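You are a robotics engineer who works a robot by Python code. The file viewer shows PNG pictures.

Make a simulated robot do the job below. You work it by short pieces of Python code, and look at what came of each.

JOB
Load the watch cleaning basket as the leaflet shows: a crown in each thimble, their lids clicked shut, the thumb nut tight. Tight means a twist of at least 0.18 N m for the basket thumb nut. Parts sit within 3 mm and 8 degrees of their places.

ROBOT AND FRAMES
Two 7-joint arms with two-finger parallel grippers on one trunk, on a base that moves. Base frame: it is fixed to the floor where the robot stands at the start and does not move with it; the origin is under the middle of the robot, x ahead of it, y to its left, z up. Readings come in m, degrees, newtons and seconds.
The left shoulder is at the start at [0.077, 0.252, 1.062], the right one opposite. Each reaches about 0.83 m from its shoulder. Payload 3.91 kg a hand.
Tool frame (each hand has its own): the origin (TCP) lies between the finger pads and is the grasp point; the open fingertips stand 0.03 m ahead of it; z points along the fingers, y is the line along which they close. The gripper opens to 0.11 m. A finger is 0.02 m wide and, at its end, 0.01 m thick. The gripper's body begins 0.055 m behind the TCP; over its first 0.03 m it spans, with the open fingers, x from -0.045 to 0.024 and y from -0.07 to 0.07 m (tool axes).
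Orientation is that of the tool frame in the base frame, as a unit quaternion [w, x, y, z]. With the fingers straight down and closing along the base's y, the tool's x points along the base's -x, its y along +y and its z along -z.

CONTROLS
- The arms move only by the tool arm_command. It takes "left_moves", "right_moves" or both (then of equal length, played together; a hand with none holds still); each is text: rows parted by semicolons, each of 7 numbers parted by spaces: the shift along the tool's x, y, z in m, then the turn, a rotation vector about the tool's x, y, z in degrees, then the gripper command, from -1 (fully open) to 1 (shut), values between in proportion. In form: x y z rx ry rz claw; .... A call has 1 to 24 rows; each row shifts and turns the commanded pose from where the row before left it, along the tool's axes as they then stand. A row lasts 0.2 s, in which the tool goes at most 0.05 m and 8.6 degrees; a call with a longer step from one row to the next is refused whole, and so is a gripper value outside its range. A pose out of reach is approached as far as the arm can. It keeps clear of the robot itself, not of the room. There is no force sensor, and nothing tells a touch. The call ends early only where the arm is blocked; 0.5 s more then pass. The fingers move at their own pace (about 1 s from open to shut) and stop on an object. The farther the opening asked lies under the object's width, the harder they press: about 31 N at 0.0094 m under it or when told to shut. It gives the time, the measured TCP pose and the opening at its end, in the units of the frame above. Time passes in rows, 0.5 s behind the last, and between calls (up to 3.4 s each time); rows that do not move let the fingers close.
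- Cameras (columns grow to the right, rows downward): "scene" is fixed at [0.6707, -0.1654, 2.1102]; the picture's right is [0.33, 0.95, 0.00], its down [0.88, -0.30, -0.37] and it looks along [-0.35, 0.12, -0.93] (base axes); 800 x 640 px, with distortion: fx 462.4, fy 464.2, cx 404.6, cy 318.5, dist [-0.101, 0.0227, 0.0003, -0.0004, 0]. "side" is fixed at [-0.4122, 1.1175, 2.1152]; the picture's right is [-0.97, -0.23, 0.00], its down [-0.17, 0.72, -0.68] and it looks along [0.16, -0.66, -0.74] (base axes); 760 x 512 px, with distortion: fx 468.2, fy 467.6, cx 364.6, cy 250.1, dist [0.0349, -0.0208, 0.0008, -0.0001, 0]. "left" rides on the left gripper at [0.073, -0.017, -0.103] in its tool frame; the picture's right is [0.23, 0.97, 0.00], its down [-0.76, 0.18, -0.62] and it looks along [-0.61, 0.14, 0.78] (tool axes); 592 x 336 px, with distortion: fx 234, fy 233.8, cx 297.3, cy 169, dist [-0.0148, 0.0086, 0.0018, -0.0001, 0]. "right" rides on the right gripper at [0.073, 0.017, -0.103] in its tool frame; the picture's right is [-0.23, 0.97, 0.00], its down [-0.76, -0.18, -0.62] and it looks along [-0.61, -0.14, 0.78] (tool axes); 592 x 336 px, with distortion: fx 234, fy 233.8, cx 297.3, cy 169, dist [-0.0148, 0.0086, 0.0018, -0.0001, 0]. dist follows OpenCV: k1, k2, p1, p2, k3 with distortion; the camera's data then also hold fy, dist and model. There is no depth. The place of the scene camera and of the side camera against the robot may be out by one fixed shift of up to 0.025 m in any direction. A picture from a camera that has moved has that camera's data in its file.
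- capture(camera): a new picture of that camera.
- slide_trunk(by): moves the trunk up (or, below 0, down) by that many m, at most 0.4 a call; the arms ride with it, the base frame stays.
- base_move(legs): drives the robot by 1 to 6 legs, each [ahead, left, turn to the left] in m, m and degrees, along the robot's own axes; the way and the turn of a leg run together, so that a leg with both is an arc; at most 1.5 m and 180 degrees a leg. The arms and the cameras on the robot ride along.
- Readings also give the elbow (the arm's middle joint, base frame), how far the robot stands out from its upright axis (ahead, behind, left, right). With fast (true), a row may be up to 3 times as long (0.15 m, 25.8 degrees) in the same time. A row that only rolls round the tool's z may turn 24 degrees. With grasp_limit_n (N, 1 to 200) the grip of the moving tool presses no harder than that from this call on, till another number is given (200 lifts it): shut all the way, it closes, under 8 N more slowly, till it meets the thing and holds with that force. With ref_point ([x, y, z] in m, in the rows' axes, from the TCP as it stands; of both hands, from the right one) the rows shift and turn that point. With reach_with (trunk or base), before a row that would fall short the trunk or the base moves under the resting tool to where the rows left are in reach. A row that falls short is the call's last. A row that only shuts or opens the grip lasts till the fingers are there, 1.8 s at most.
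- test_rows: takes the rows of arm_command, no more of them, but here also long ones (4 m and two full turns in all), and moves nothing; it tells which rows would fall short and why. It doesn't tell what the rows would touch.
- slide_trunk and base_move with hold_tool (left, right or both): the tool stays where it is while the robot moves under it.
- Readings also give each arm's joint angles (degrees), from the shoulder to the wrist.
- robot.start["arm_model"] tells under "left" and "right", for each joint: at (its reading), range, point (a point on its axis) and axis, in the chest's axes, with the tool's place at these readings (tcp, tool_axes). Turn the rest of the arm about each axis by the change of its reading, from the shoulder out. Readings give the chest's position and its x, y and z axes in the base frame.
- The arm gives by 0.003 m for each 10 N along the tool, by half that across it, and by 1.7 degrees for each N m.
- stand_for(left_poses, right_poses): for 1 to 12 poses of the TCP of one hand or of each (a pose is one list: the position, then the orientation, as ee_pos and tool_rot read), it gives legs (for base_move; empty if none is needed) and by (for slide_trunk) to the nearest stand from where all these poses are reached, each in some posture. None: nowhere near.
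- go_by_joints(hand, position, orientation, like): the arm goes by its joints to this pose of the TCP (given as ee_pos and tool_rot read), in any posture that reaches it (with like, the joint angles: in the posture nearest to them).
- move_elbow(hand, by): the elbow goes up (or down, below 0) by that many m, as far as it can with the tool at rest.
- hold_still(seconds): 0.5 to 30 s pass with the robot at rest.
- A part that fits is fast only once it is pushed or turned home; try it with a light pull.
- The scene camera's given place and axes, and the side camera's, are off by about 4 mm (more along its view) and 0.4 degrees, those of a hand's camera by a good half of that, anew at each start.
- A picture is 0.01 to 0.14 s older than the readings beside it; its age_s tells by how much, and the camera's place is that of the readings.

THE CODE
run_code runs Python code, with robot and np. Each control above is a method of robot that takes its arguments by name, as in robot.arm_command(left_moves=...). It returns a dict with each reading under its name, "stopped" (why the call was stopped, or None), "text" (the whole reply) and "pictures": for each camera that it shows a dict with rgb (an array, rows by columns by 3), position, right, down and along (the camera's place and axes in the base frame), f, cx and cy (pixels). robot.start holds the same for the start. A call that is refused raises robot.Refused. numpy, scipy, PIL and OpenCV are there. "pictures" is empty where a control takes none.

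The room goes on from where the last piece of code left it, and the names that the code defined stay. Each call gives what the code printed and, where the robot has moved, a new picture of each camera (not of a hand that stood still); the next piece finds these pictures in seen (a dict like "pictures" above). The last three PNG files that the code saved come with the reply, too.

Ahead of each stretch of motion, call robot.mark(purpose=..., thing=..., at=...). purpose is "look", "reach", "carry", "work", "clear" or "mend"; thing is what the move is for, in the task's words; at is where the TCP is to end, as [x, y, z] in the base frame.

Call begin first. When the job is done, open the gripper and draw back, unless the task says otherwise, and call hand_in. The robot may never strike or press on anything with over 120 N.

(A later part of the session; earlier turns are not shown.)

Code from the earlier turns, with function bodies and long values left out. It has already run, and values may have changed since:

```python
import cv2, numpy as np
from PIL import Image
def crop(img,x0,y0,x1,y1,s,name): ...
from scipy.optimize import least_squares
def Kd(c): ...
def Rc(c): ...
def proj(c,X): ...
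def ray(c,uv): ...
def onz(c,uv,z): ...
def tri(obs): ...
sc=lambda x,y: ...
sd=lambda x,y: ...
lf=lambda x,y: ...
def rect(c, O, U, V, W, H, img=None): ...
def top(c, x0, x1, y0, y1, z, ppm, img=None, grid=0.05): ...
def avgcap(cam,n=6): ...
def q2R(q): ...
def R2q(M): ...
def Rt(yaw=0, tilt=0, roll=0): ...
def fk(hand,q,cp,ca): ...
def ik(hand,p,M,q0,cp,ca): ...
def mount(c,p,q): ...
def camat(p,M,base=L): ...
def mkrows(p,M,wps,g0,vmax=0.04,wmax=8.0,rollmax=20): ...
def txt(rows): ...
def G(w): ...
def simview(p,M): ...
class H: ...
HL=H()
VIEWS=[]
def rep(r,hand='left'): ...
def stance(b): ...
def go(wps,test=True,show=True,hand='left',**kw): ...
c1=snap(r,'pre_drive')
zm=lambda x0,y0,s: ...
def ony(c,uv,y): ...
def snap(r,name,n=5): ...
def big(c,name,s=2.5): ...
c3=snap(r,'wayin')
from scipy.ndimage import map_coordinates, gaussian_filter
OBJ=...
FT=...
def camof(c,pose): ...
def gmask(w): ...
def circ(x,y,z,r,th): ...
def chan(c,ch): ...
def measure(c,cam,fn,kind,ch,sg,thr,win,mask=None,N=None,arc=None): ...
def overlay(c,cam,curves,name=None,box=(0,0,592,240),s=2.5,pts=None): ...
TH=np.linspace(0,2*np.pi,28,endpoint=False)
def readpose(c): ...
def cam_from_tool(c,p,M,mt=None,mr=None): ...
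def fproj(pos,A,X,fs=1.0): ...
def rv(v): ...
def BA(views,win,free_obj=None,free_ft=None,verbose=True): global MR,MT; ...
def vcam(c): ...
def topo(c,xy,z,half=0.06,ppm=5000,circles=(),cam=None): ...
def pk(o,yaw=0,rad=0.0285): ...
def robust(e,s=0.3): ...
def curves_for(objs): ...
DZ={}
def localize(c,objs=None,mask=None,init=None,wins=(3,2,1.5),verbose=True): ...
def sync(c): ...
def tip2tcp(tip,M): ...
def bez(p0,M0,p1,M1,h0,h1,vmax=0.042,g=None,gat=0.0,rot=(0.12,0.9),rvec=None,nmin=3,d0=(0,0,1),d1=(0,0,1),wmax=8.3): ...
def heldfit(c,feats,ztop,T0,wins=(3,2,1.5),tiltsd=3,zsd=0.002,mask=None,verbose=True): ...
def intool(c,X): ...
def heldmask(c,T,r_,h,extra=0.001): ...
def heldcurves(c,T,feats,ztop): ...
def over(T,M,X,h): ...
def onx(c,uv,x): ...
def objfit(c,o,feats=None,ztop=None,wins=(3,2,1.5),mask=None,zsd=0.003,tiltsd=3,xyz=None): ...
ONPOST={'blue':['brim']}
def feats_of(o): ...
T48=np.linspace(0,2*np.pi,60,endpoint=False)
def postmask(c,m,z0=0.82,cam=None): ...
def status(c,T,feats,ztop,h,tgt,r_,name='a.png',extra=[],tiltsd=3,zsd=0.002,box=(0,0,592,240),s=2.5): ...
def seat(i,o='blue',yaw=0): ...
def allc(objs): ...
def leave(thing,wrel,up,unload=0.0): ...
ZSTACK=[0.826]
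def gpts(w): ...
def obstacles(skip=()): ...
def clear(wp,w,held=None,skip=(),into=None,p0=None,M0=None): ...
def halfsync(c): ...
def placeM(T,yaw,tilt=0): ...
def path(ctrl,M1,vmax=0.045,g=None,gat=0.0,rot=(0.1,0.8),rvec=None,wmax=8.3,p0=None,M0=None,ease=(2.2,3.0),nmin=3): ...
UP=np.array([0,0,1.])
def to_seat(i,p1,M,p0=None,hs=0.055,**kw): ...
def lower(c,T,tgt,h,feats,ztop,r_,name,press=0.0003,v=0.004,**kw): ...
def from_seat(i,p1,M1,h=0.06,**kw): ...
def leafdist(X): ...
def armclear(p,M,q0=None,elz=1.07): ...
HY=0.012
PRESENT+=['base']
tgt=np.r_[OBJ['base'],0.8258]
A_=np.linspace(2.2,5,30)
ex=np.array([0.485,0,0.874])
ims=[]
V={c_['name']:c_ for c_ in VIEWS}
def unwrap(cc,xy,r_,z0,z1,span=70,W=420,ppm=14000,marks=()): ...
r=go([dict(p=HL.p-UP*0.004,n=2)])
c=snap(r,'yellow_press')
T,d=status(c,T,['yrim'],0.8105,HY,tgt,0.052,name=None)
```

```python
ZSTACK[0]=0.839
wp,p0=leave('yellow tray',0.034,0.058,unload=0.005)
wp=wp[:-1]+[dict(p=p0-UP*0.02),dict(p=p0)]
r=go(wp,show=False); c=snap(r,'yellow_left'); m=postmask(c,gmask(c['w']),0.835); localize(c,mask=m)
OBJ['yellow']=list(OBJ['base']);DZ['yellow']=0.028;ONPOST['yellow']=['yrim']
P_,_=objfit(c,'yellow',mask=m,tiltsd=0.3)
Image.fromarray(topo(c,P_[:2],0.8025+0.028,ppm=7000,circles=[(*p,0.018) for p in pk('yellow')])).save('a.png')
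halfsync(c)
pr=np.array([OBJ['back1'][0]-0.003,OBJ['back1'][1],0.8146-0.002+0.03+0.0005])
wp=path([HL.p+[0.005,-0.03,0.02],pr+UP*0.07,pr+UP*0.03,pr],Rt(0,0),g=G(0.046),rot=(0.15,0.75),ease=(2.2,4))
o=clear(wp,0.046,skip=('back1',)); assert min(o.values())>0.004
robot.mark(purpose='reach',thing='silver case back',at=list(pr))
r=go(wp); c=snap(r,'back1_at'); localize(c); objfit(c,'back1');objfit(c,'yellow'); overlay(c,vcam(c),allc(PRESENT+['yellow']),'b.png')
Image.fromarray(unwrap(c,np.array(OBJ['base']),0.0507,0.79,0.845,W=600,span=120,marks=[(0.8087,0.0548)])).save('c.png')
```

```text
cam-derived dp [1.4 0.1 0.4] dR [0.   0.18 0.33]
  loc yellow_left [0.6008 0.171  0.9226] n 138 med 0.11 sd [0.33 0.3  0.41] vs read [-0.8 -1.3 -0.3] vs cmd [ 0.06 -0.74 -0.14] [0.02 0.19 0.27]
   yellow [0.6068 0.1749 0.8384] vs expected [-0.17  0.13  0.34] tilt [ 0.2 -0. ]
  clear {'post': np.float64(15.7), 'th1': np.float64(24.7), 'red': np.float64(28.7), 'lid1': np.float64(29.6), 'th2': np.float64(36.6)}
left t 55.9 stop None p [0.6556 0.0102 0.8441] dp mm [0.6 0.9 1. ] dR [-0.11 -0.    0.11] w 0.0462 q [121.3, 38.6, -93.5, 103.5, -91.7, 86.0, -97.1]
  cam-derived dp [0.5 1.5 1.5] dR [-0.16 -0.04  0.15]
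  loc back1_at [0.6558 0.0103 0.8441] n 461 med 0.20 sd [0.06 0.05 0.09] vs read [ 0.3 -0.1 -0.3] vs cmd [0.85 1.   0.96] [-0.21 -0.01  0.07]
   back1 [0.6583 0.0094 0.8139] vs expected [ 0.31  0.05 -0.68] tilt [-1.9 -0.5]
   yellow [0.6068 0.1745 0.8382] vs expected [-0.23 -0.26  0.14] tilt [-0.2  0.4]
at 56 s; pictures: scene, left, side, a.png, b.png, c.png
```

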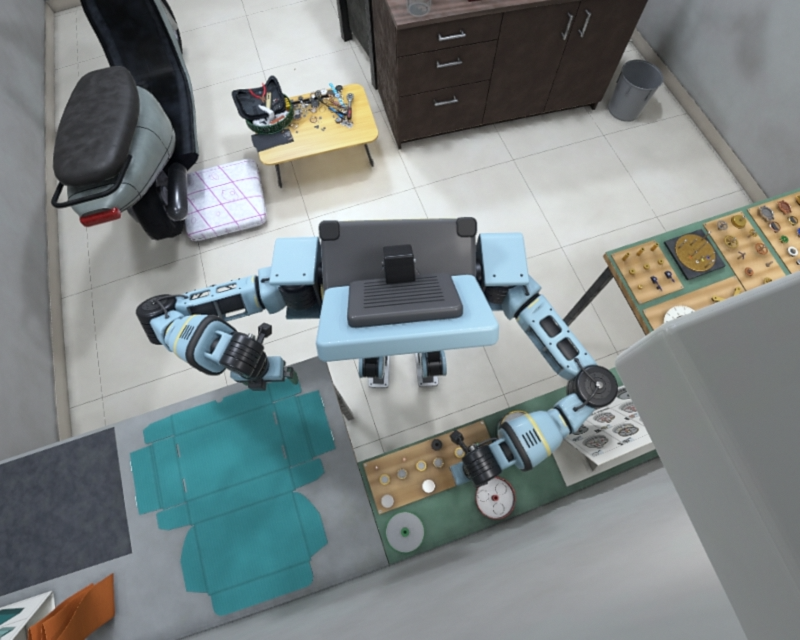

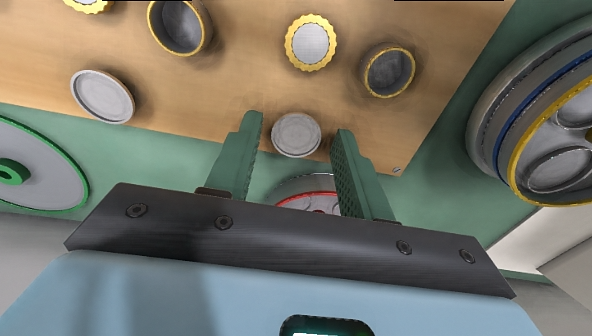

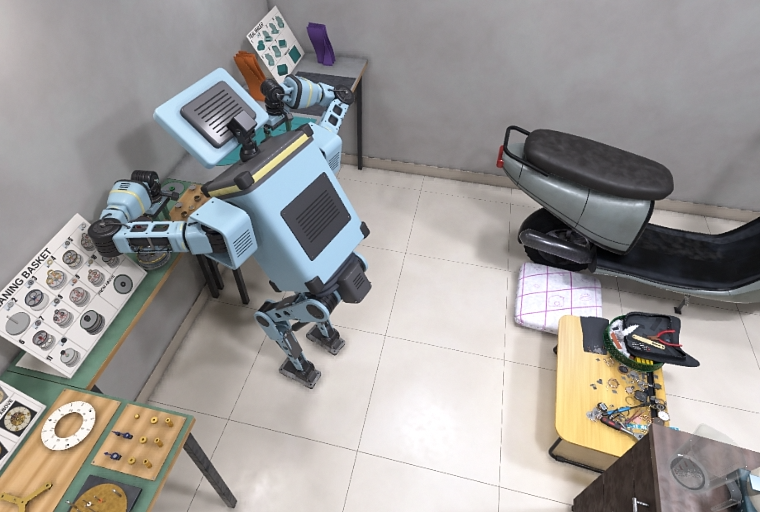

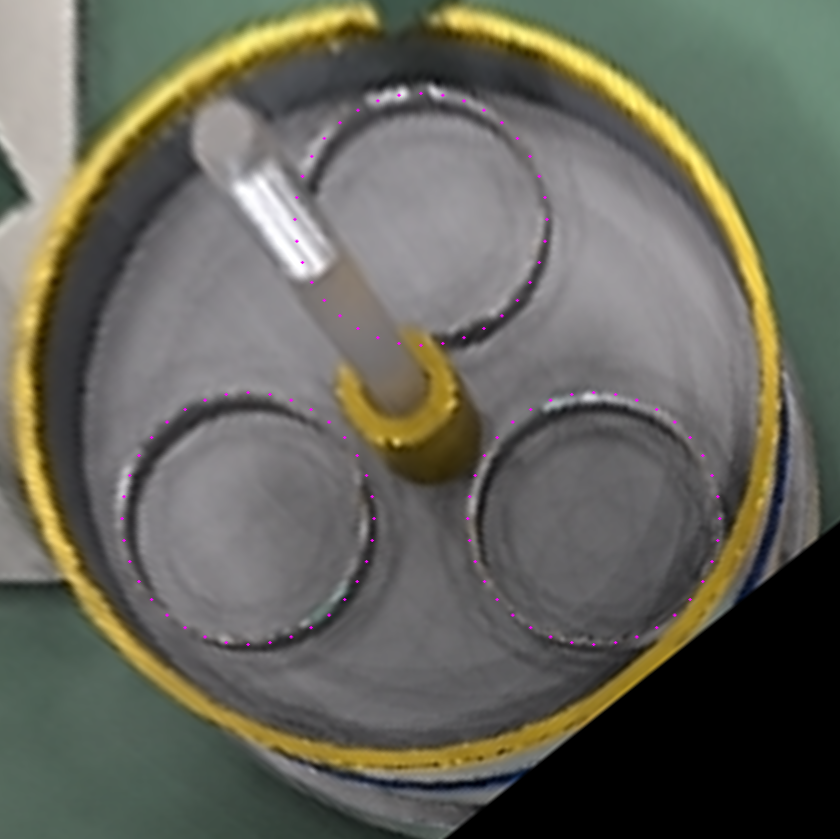

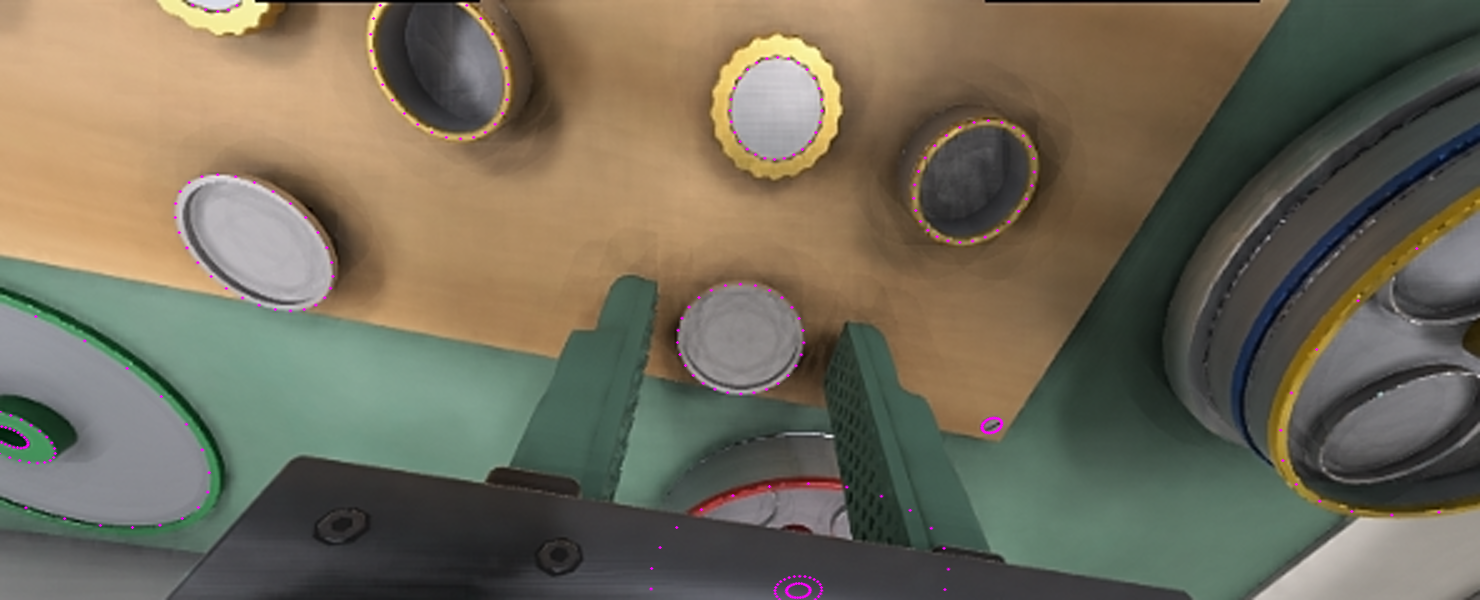

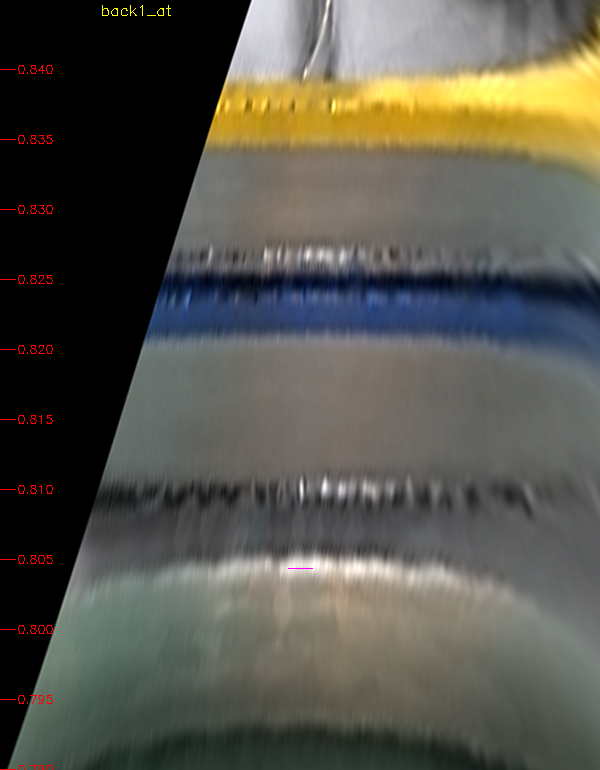

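```python
OBJ['yellow']=[0.6068,0.1747];DZ['yellow']=0.0282;PRESENT.append('yellow')
FY=0.8278;HBK=0.003
FT['backh']=[0.8146,0.0161,'edge','lum',-1,10]
def adjust(c,p_want):
    # small correction from the picture; the command keeps its own frame
    return HL.p+(np.array(p_want)-c['tp'])
want=np.array([c['tp'][0],OBJ['back1'][1],0.8146-0.0022+0.03])
r=go([dict(p=adjust(c,want)),dict(g=1)],grasp_limit_n=8); c=snap(r,'back1_grip'); PRESENT.remove('back1'); localize(c)
assert 0.028<r['left_width']<0.034
T=heldfit(c,['back'],0.8146,intool(c,[*OBJ['back1'],0.8146]),zsd=0.0004,tiltsd=1); halfsync(c)
cbk=c; overlay(c,vcam(c),heldcurves(c,T,['back'],0.8146),'b.png',box=(240,90,360,180),s=8)
tgt=np.r_[seat(0,'yellow'),FY]; M=Rt(0,0)
p1=over(T,M,tgt+UP*0.009,HBK)
wp=to_seat(0,p1,M,hs=0.045); o=clear(wp,0.032,(T,0.016,HBK),into=True)
assert o['post']>0.005 and min(o.values())>0.002
robot.mark(purpose='carry',thing='silver case back',at=list(p1-UP*0.006))
r=go(wp); c=snap(r,'back1_over')
T,d=status(c,T,['back'],0.8146,HBK,tgt,0.016,extra=[circ(*seat(0,'yellow'),FY+0.0028,0.018,TH)],zsd=0.0003,tiltsd=1,box=(200,20,420,190),s=6)
```

```text
left t 57.3 stop None p [0.6553 0.0099 0.8423] dp mm [0.3 1.6 0.9] dR [-0.11 -0.    0.11] w 0.031 q [121.1, 38.5, -93.6, 103.4, -91.9, 85.8, -96.9]
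  cam-derived dp [0.4 1.8 1. ] dR [-0.14 -0.05  0.11]
  loc back1_grip [0.6557 0.0093 0.8418] n 429 med 0.21 sd [0.04 0.05 0.05] vs read [ 0.4 -0.6 -0.5] vs cmd [0.76 1.01 0.39] [-0.2  -0.03  0.13]
  held [-1.7535 -0.0141 26.974 ] shift [-0.47 -0.09  0.26] tilt [-1.89 -0.24] n 44 med 0.11 sd [0.22 0.12 0.37 1.25 0.97]
  clear {'stack': np.float64(5.0), 'post': np.float64(8.2), 'leaf': np.float64(11.3), 'lid1': np.float64(21.4), 'th1': np.float64(26.9)}
left t 59.3 stop None p [0.6344 0.1756 0.8667] dp mm [ 1.   0.9 -0.1] dR [-0.23 -0.    0.11] w 0.031 q [121.1, 67.5, -90.6, 120.2, -91.0, 88.7, -109.3]
  cam-derived dp [0.2 1.1 0.5] dR [-0.15 -0.06  0.15]
  held [-1.6264 -0.1076 26.9112] shift [-0.12 -0.09  0.07] tilt [-0.82 -0.35] n 27 med 0.01 sd [0.22 0.18 0.29 1.51 1.2 ]
  loc back1_over [0.6341 0.1754 0.8672] n 205 med 0.19 sd [0.13 0.08 0.12] vs read [ 0.1 -0.3  0.2] vs cmd [0.67 0.67 0.42] [-0.22  0.08  0.1 ]
  part bottom - target [0.5459 0.4813 9.4812] axis [-2.6082 -0.5667]
at 59 s; pictures: scene, left, side, b.png, a.png
```

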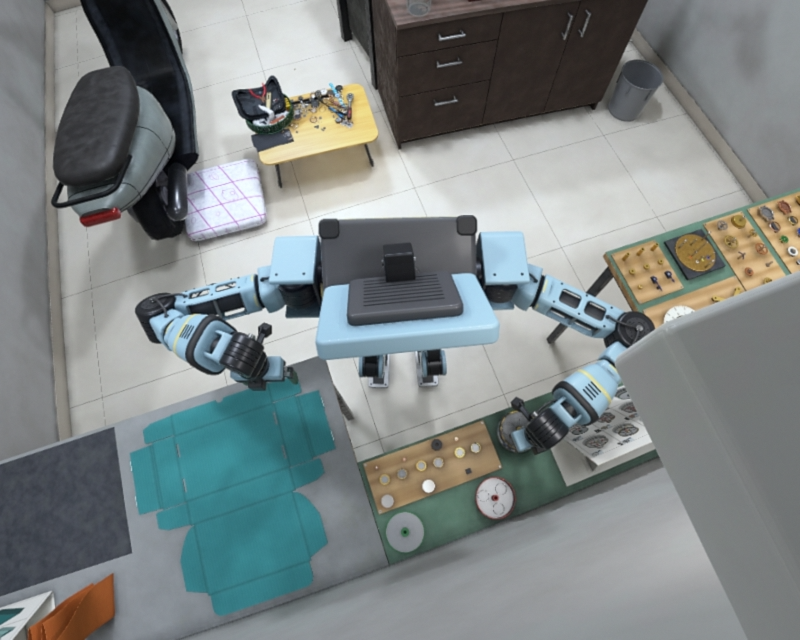

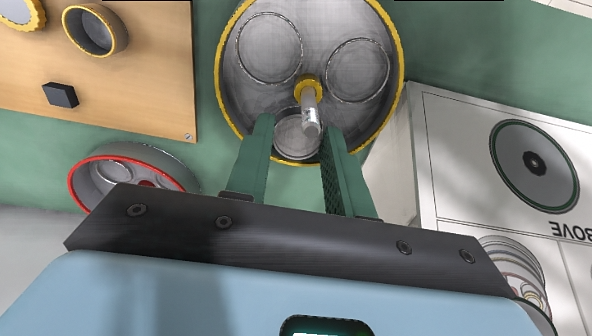

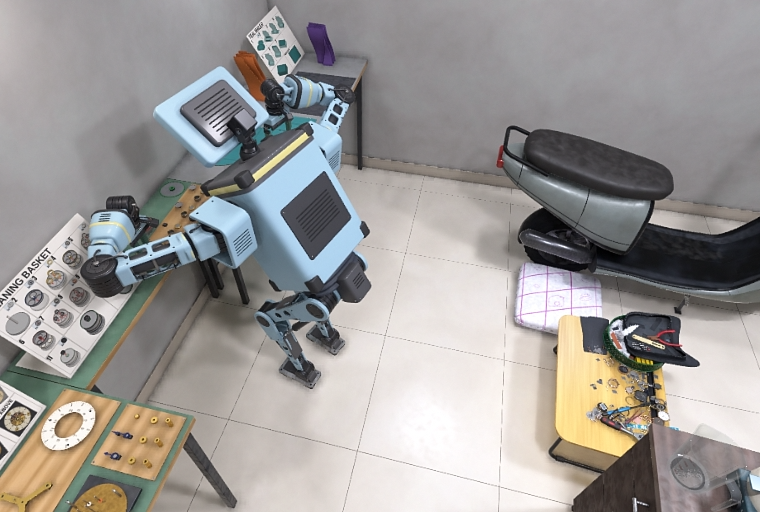

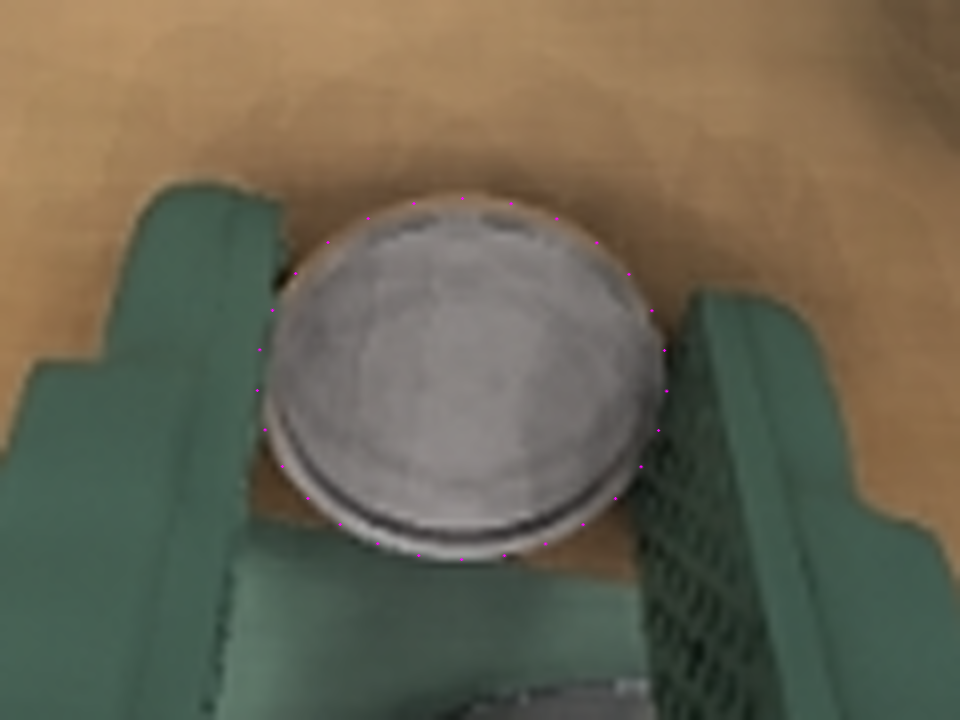

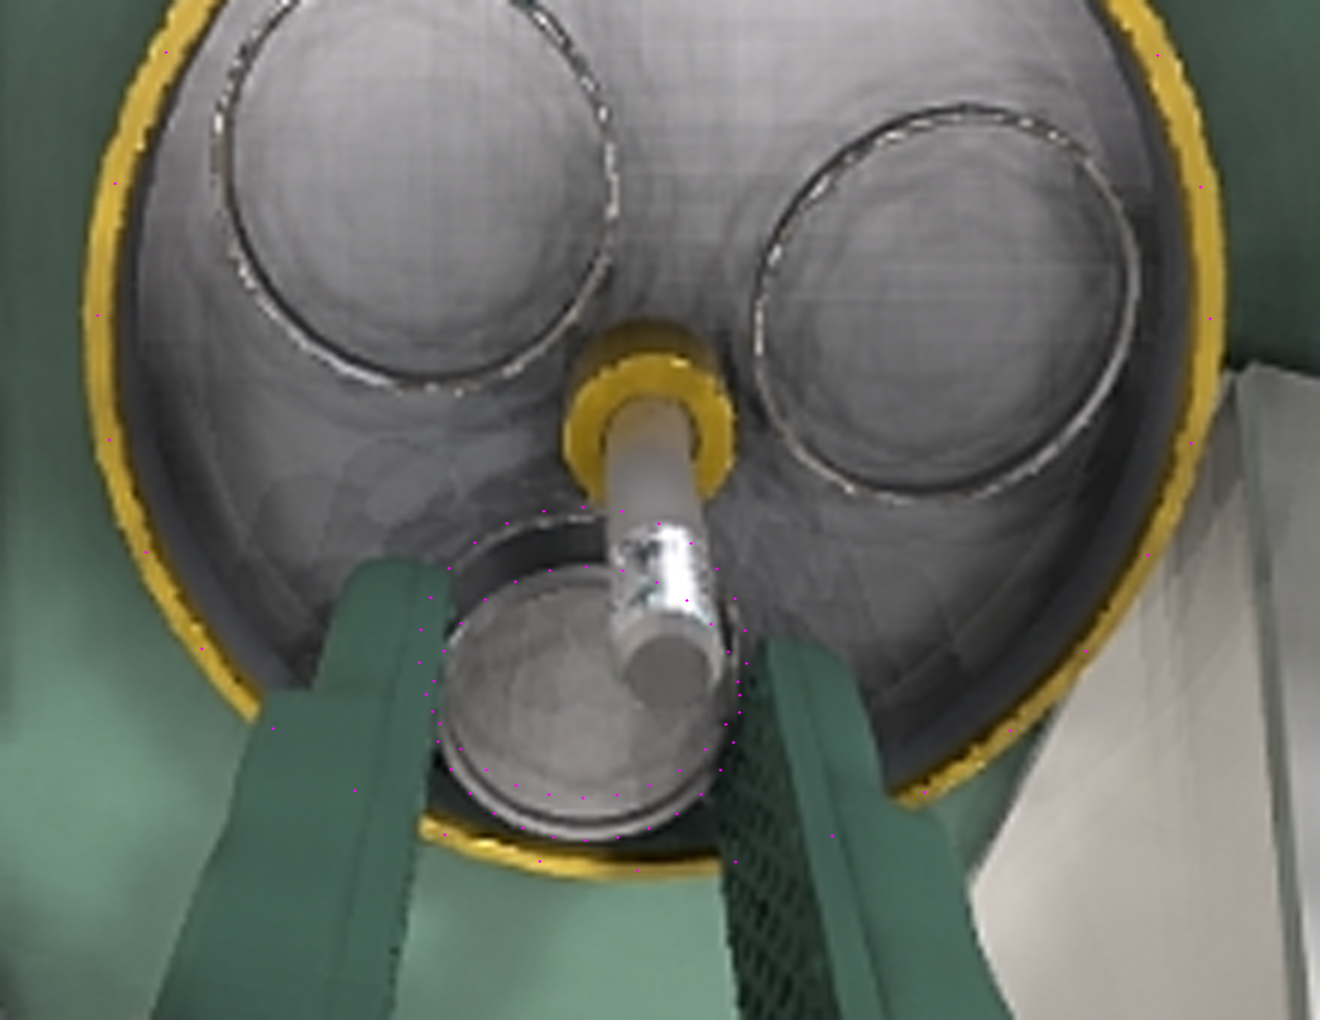

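```python
def wirepts(cc,xy,z,r_,mask,win=2.5):
    cam=vcam(cc); th=np.linspace(0,2*np.pi,90,endpoint=False); fn=lambda t:circ(*xy,z,r_,t)
    u=proj(cam,fn(th)); tg=proj(cam,fn(th+1e-3))-u; n=np.c_[tg[:,1],-tg[:,0]]; n/=np.linalg.norm(n,axis=1,keepdims=True)
    ok=(u[:,0]>3)&(u[:,0]<588)&(u[:,1]>3)&(u[:,1]<332); ok[ok]=mask[u[ok,1].round().astype(int),u[ok,0].round().astype(int)]==0
    th,u,n=th[ok],u[ok],n[ok]; I=chan(cc,'lum'); s=np.arange(-win,win+.01,.1)
    sm=lambda off:map_coordinates(I,[(u[:,None,1]+n[:,None,1]*(s+off)),(u[:,None,0]+n[:,None,0]*(s+off))],order=3,prefilter=False,mode='nearest')
    v=sm(0)-np.maximum(sm(-1.6),sm(1.6)); i=v.argmax(1); g=(v.max(1)>9)&(i>0)&(i<len(s)-1)
    return th[g],(u+n*s[i][:,None])[g],n[g]
def wirefit(views,x0,verbose=True):
    # views: (view, tray xy, dz, mask); x = seat radius, wire radius, z, yaw per view
    x=np.r_[x0,np.zeros(len(views))]
    for it in range(3):
        obs=[(k,i)+wirepts(cc,np.array(xy)+x[0]*np.array([np.cos(np.radians(x[3+k]+120*i)),np.sin(np.radians(x[3+k]+120*i))]),x[2]+dz,x[1],m,2.5 if it==0 else 1.5) for k,(cc,xy,dz,m) in enumerate(views) for i in range(3)]
        def res(y,raw=False):
            o=[]
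            for k,i,th,u,n in obs:
                if len(th)==0: continue
                cc,xy,dz,m=views[k]; a=np.radians(y[3+k]+120*i)
                o.append(((proj(vcam(cc),circ(xy[0]+y[0]*np.cos(a),xy[1]+y[0]*np.sin(a),y[2]+dz,y[1],th))-u)*n).sum(1))
            e=np.concatenate(o); return e if raw else np.r_[robust(e,0.4),(y[:3]-x0)/0.003]
        x=least_squares(res,x,x_scale=[1e-3]*3+[1]*len(views)).x
    e=res(x,True); print('  seat R %.4f wire r %.4f z %.4f'%tuple(x[:3]),'yaw',x[3:].round(2),'n',len(e),'med %.2f'%np.median(abs(e))); return x
V={c_['name']:c_ for c_ in VIEWS}
Y0=[0.7449,0.1743]
vs=[(V['back1_over'],OBJ['yellow'],0.0282,postmask(c,heldmask(c,T,0.016,HBK),0.835)),(V['yellow_left'],OBJ['yellow'],0.0282,postmask(V['yellow_left'],gmask(0.034),0.835)),(V['back1_at'],OBJ['yellow'],0.0282,gmask(0.046)),(V['yellow_at'],Y0,0,gmask(0.037)),(V['ring3_left'],Y0,0,gmask(0.043)),(c3,Y0,0,gmask(0.05))]
xw=wirefit(vs,np.array([0.0285,0.0178,0.8025]))
overlay(c,vcam(c),[circ(*p,xw[2]+0.0282,xw[1],T48) for p in pk('yellow',xw[3],xw[0])],'a.png',box=(200,0,420,190),s=6)
R0_=OBJ['red'];xr=wirefit([(V[n],R0_,0,gmask(V[n]['w'])) for n in('blue_grip','blue_pre','yellow_over','yellow_down','ring3_left','post_drive')],np.array([0.0285,0.015,0.8025]))
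```

```text
seat R 0.0288 wire r 0.0174 z 0.8032 yaw [-0.09 -0.5  -1.46 -0.39 -0.03  0.58] n 528 med 0.29
  seat R 0.0288 wire r 0.0143 z 0.8031 yaw [ 0.16  0.17  0.23  0.11  0.8  -0.24] n 460 med 0.20
at 59 s; pictures: a.png
```

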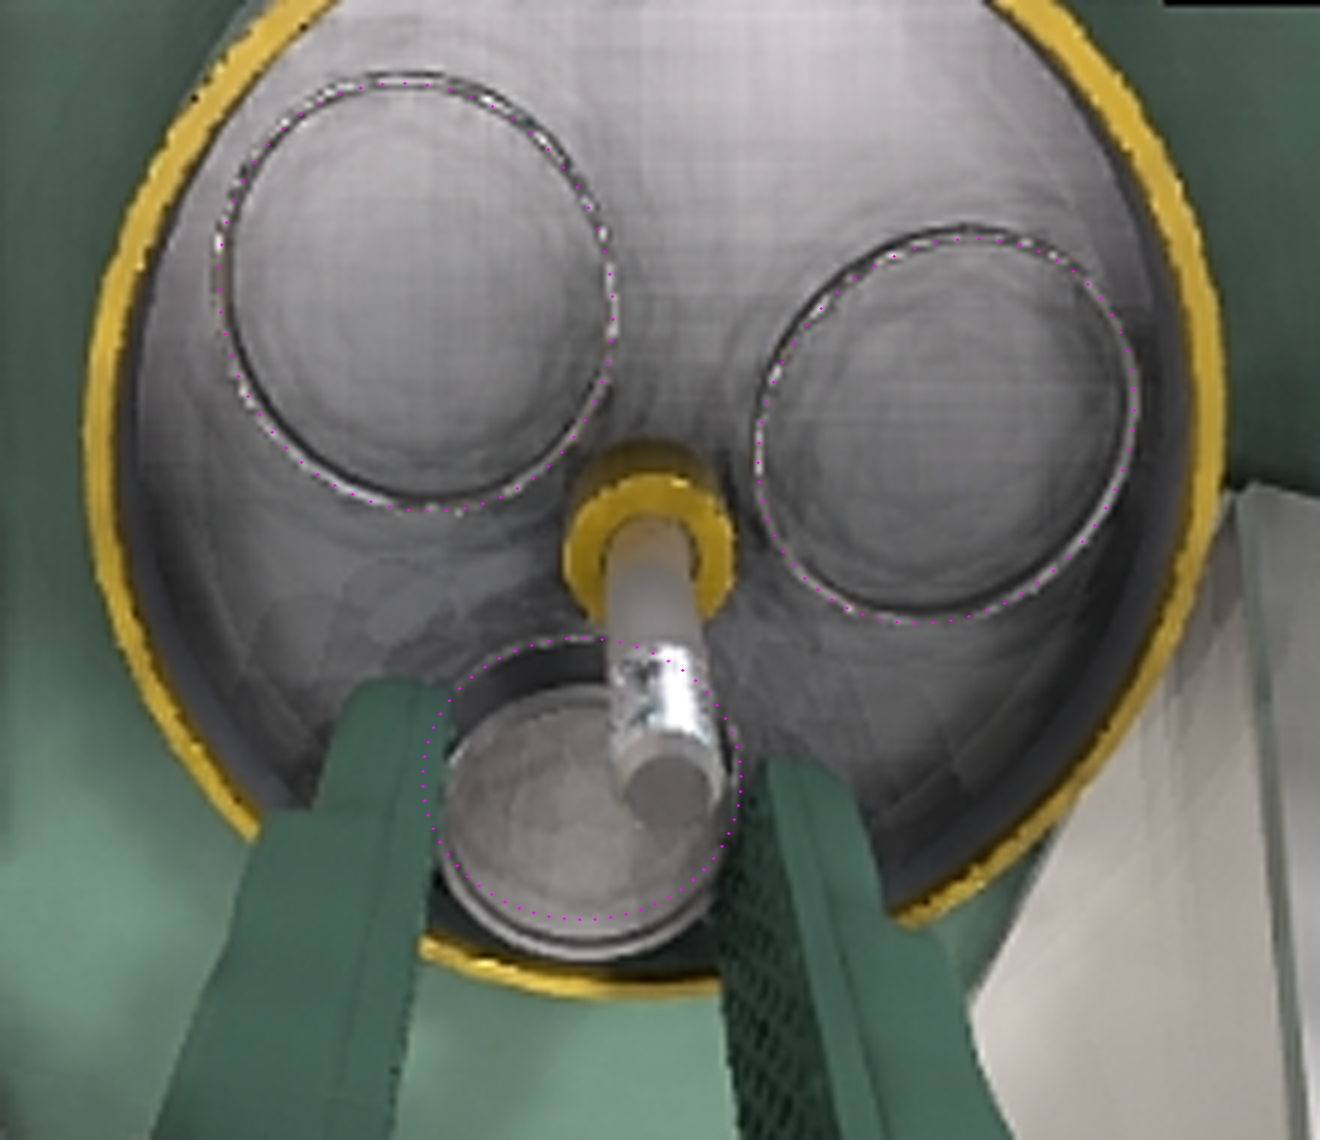

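```python
def seat(i,o='blue',yaw=0): return np.array(pk(o,yaw,0.0288)[i])
tgt=np.r_[seat(0,'yellow',-0.2),FY]
def picked(c,o,ztop):
    T=intool(c,[*OBJ[o],ztop]); T[0][1]=0; return T
T=picked(cbk,'back1',0.8146)
def status2(c,T,h,tgt,r_,curves=[],name='a.png',box=(220,60,380,200),s=8,z0=0.835):
    localize(c,mask=postmask(c,heldmask(c,T,r_,h),z0))
    d=(c['tp']+c['tM']@(T[0]-h*T[1][:,2])-tgt); print('  part bottom - target',d*1e3,'axis',np.degrees(c['tM']@T[1][:,2])[:2])
    hc=[(circ(0,0,0,r_,TH)@T[1].T+T[0])@c['tM'].T+c['tp']]
    if name: overlay(c,vcam(c),allc(PRESENT)+hc+curves,name,box=box,s=s)
    return d
d=status2(c,T,HBK,tgt,0.016,name=None)
p1=HL.p-[d[0],d[1],0]; p1[2]+=0.8622-c['tp'][2]
r=go([dict(p=np.r_[p1[:2],HL.p[2]-0.001]),dict(p=p1,n=2)]); c=snap(r,'back1_down')
d=status2(c,T,HBK,tgt,0.016,[circ(*tgt[:2],0.8314,0.0174,T48)])
```

```text
loc back1_over [0.6341 0.1754 0.8672] n 205 med 0.19 sd [0.13 0.08 0.12] vs read [ 0.1 -0.3  0.2] vs cmd [0.67 0.67 0.42] [-0.22  0.08  0.1 ]
  part bottom - target [0.7016 0.6586 9.1588] axis [0.1085 0.0178]
left t 60.1 stop None p [0.6331 0.1744 0.8644] dp mm [0.4 0.4 2.6] dR [-0.11 -0.11  0.11] w 0.031 q [120.6, 67.5, -90.7, 120.4, -91.6, 88.3, -109.0]
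  cam-derived dp [-0.5 -0.8  2.3] dR [-0.14 -0.1   0.21]
  loc back1_down [0.6333 0.1745 0.8637] n 205 med 0.10 sd [0.12 0.08 0.12] vs read [ 0.6  0.8 -0.6] vs cmd [0.58 0.52 1.92] [-0.13 -0.02  0.15]
  part bottom - target [-0.0408 -0.1023  5.6714] axis [ 0.0074 -0.0754]
at 60 s; pictures: scene, left, side, a.png
```

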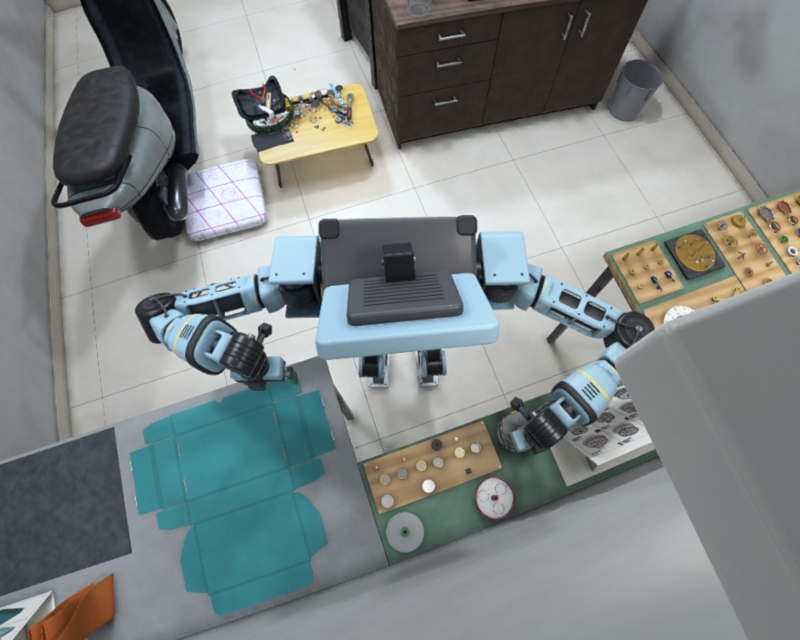

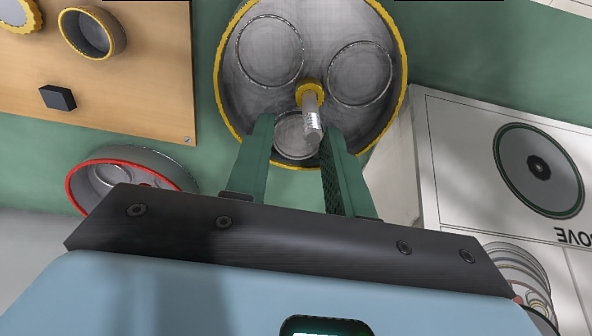

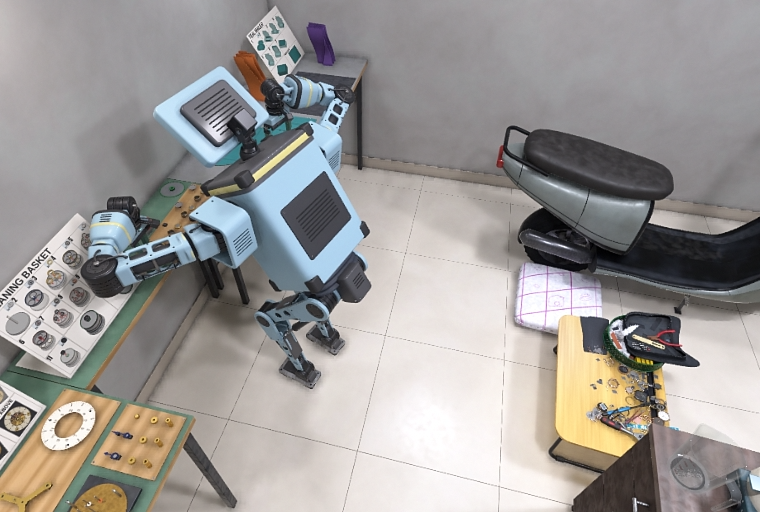

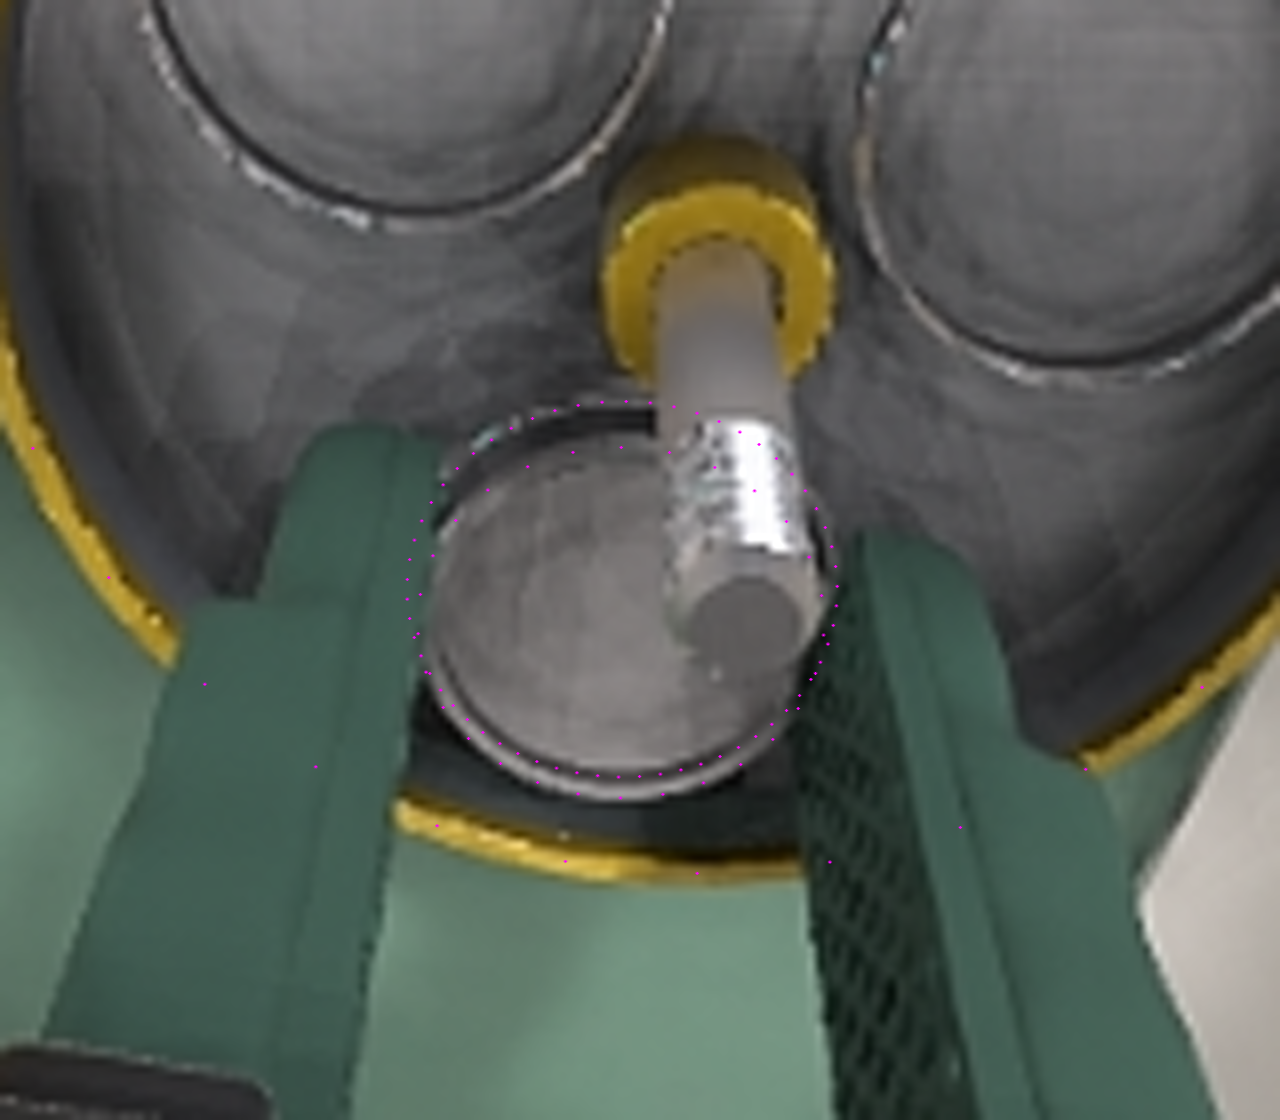

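```python
def release(thing,wrel,up,unload,name,**kw):
    wp,p0=leave(thing,wrel,up,unload)
    r=go(wp,show=False,**kw); c=snap(r,name); m=postmask(c,gmask(c['w']),ZSTACK[0]-0.004); localize(c,mask=m); c['_pm']=m; return r,c
r,c=release('silver case back',0.040,0.024,0.0015,'back1_left')
OBJ['back1']=list(tgt[:2]);DZ['back1']=FY+0.003-0.8146
objfit(c,'back1',mask=c['_pm'],zsd=0.001)
overlay(c,vcam(c),allc(['back1','yellow']),'a.png',box=(220,30,380,170),s=8)
```

```text
cam-derived dp [-1.6 -0.1  0.6] dR [-0.07 -0.24  0.13]
  loc back1_left [0.6321 0.1739 0.8878] n 207 med 0.10 sd [0.12 0.1  0.13] vs read [ 0.2  0.2 -0.5] vs cmd [-0.61 -0.1   0.54] [-0.08 -0.14  0.14]
   back1 [0.6361 0.1748 0.8303] vs expected [ 0.53  0.15 -0.5 ] tilt [0.2 0.5]
at 62 s; pictures: scene, left, side, a.png
```

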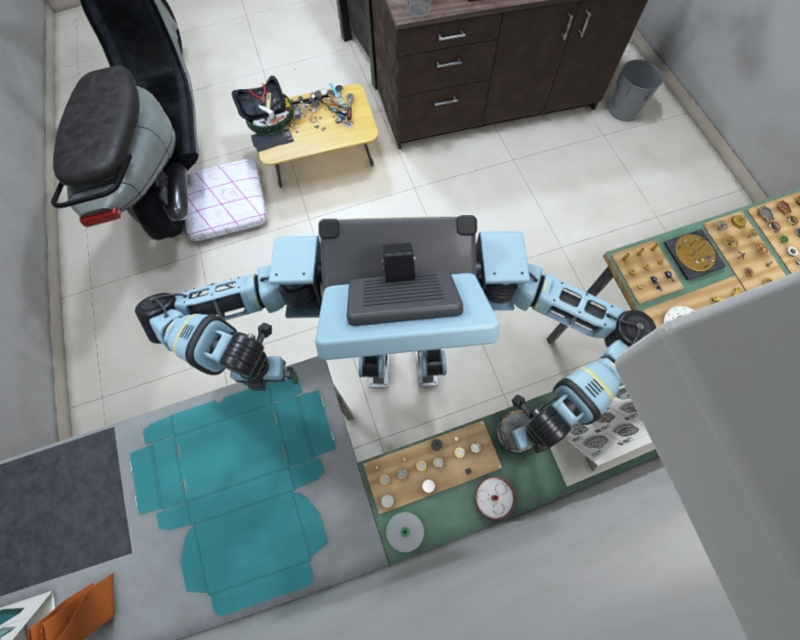

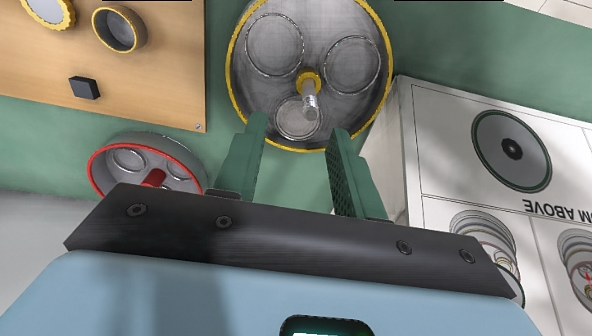

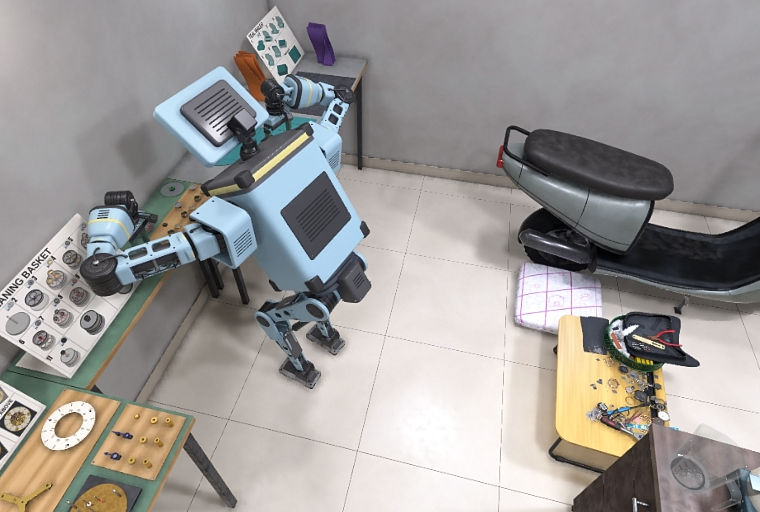

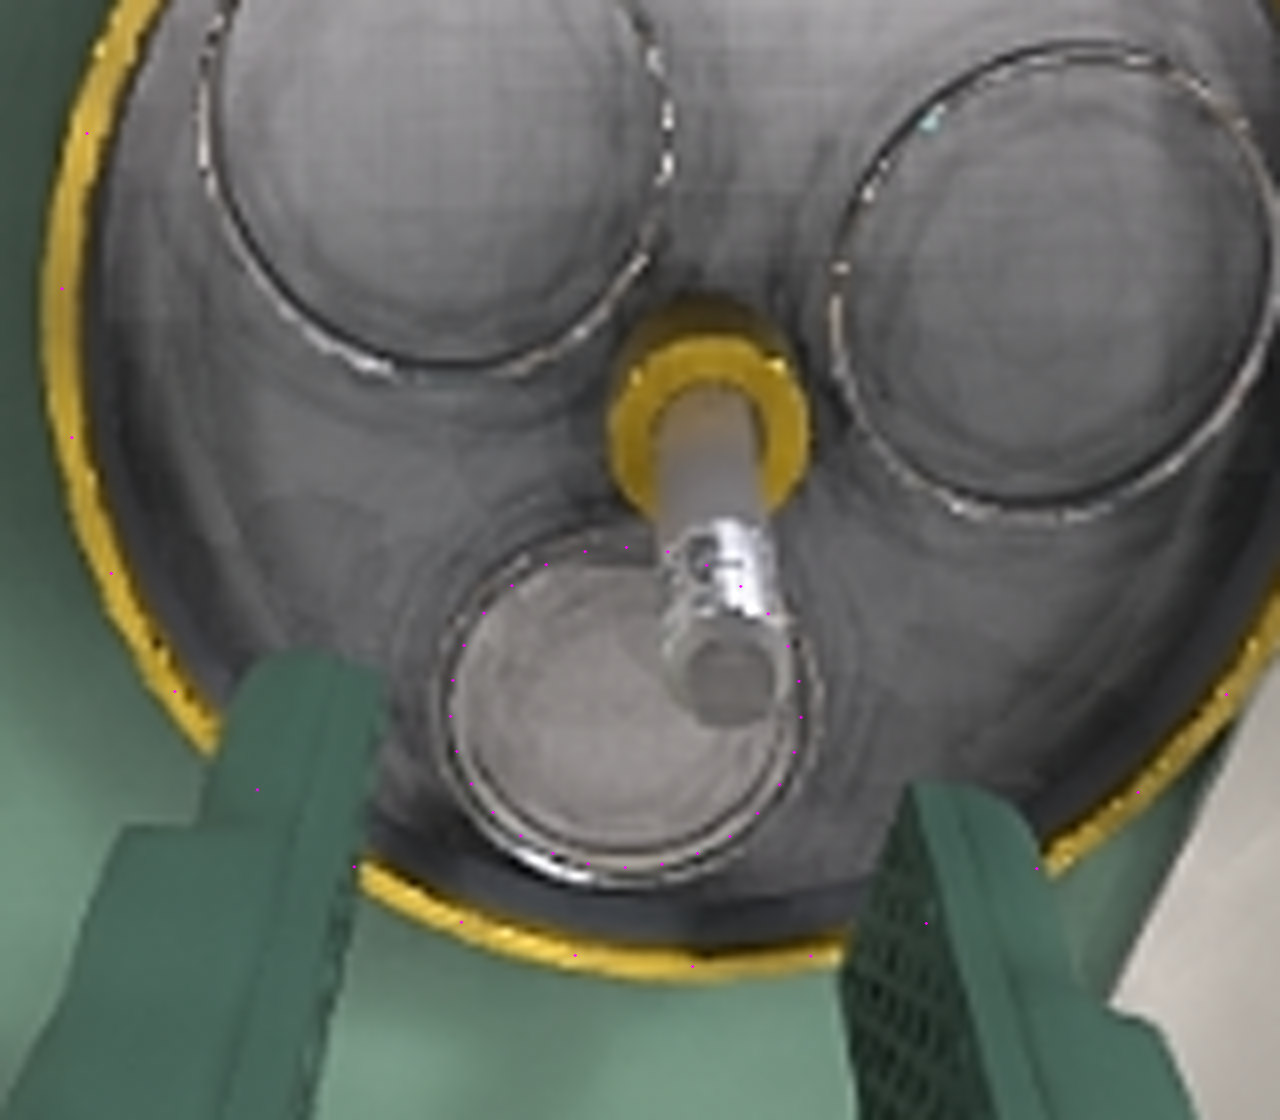

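```python
_measure=measure
def measure(c,cam,fn,kind,ch,sg,thr,win,mask=None,N=None,arc=None):
    if kind!='wire': return _measure(c,cam,fn,kind,ch,sg,thr,win,mask,N,arc)
    th=np.linspace(0,2*np.pi,48,endpoint=False); X=fn(th)
    if ((X-cam['position'])@cam['along']).min()<0.02: return None
    u=proj(cam,X); tg=proj(cam,fn(th+1e-3))-u; n=np.c_[tg[:,1],-tg[:,0]]; n/=np.linalg.norm(n,axis=1,keepdims=True)
    if mask is None: mask=gmask(c['w'])
    ok=(u[:,0]>3)&(u[:,0]<588)&(u[:,1]>3)&(u[:,1]<332); ok[ok]=mask[u[ok,1].round().astype(int),u[ok,0].round().astype(int)]==0
    if ok.sum()<3: return None
    th,u,n=th[ok],u[ok],n[ok]; I=chan(c,'lum'); s=np.arange(-win,win+.01,.1)
    sm=lambda off:map_coordinates(I,[(u[:,None,1]+n[:,None,1]*(s+off)),(u[:,None,0]+n[:,None,0]*(s+off))],order=3,prefilter=False,mode='nearest')
    v=sm(0)-np.maximum(sm(-1.6),sm(1.6)); i=v.argmax(1); g=(v.max(1)>thr)&(i>0)&(i<len(s)-1)
    return (th[g],(u+n*s[i][:,None])[g],n[g]) if g.sum()>2 else None
FT['ywire']=[0.8032,0.0174,'wire','lum',1,10];FT['rwire']=[0.8031,0.0143,'wire','lum',1,10]
for i in range(3):
    k='yw%d'%i;OBJ[k]=list(seat(i,'yellow',-0.2));ONPOST[k]=['ywire'];DZ[k]=DZ['yellow'];PRESENT.append(k)
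V={c_['name']:c_ for c_ in VIEWS}
ps=[onz(vcam(V[n]),[np.array(u)/2.5-.3],0.8027)[0] for n,u in(('ring2_over',(428,433)),('ring3_over',(866,3)),('wayin',(1218,10)))];print(ps)
OBJ['sA']=[0.5496,0.0935]
P_,_=objfit(V['ring2_over'],'sA',zsd=0.0001,tiltsd=0.1,xyz=np.r_[ps[0][:2],0.8027]);OBJ['sA']=list(P_[:2]);PRESENT.append('sA')
P_,_=objfit(V['ring3_at'],'sC',zsd=0.0001,tiltsd=0.1,xyz=onz(vcam(V['ring3_at']),[np.array([428,312])/2.5-.3],0.8027)[0]);OBJ['sC']=list(P_[:2]);PRESENT.append('sC')
def fetch(o,thing,i_from,pr,w_open,limit,M=None,wrange=None,h=0.06,close=True,**kw):
    M=Rt(0,0) if M is None else M
    wp=from_seat(i_from,pr,M,h=h,g=G(w_open),gat=0.12,rot=(0.22,0.8),ease=(2.2,4),**kw)
    cl=clear(wp,w_open,skip=(o,)); assert min(cl.values())>0.003
    robot.mark(purpose='reach',thing=thing,at=list(pr))
    r=go(wp+([dict(g=1)] if close else []),grasp_limit_n=limit); c=snap(r,o+'_grip'); PRESENT.remove(o); localize(c)
    if wrange: assert wrange[0]<r['left_width']<wrange[1]
    return r,c
def carry(thing,i,T,tgt,h,r_,w,lift,name,hs=0.045,tilt=0):
    M=Rt([0,-60,60][i],tilt); p1=over(T,M,tgt+UP*lift,h)
    wp=to_seat(i,p1,M,hs=hs,rot=(0.1,0.72),ease=(2.2,3.5)); cl=clear(wp,w,(T,r_,h),into=True)
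    assert cl['post']>0.005 and min(cl.values())>0.002
    robot.mark(purpose='carry',thing=thing,at=list(p1-UP*lift))
    r=go(wp); return r,snap(r,name)
halfsync(c)
pr=np.array([OBJ['back2'][0]+0.003,OBJ['back2'][1],0.8146-0.0012+0.03])
r,c=fetch('back2','silver case back',0,pr,0.046,8,wrange=(0.028,0.034))
T=picked(c,'back2',0.8146);print(T[0]);halfsync(c)
tgt=np.r_[seat(1,'yellow',-0.2),FY]
r,c=carry('silver case back',1,T,tgt,HBK,0.016,0.032,0.008,'back2_over')
d=status2(c,T,HBK,tgt,0.016,[circ(*tgt[:2],0.8314,0.0174,T48)],box=(210,60,390,220),s=7)
```

```text
[array([0.5508, 0.092 , 0.8027]), array([0.5503, 0.0955, 0.8027]), array([0.5516, 0.0931, 0.8027])]
   sA [0.5508 0.0919 0.8027] vs expected [ 0.03 -0.18  0.  ] tilt [0. 0.]
   sC [ 0.6761 -0.2447  0.8027] vs expected [ 0.12 -0.17 -0.  ] tilt [-0.  0.]
  clear {'leaf': np.float64(11.9), 'post': np.float64(18.1), 'stack': np.float64(18.5), 'th2': np.float64(29.5), 'th3': np.float64(38.2)}
left t 65.2 stop None p [ 0.6618 -0.1049  0.8434] dp mm [ 0.6 -0.2  0. ] dR [0.11 0.   0.  ] w 0.0308 q [119.1, 18.7, -91.5, 84.3, -92.5, 87.4, -96.3]
  cam-derived dp [1.9 0.3 0.2] dR [ 0.03 -0.07  0.16]
  loc back2_grip [ 0.6623 -0.1047  0.8428] n 466 med 0.21 sd [0.04 0.05 0.05] vs read [-0.2 -0.2 -0.7] vs cmd [ 1.11 -0.02 -0.6 ] [0.1  0.03 0.13]
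[0.0041 0.     0.0282]
  clear {'stack': np.float64(4.5), 'post': np.float64(8.9), 'leaf': np.float64(21.3), 'lid2': np.float64(23.7), 'th2': np.float64(28.5)}
left t 68.1 stop None p [0.5942 0.196  0.8675] dp mm [-0.3 -0.1  0.5] dR [ 0.1  -0.06 -0.  ] w 0.0308 q [118.5, 74.1, -88.2, 129.0, -91.8, 89.5, -167.1]
  cam-derived dp [-0.1 -0.4  0.9] dR [ 0.05 -0.12  0.01]
  loc back2_over [0.5954 0.1977 0.8681] n 63 med 0.19 sd [0.13 0.14 0.32] vs read [1.  1.7 0.4] vs cmd [0.87 1.53 1.13] [ 0.05 -0.11 -0.  ]
  part bottom - target [0.9271 1.5636 9.1293] axis [-0.0342  0.0176]
at 68 s; pictures: scene, left, side, a.png
```

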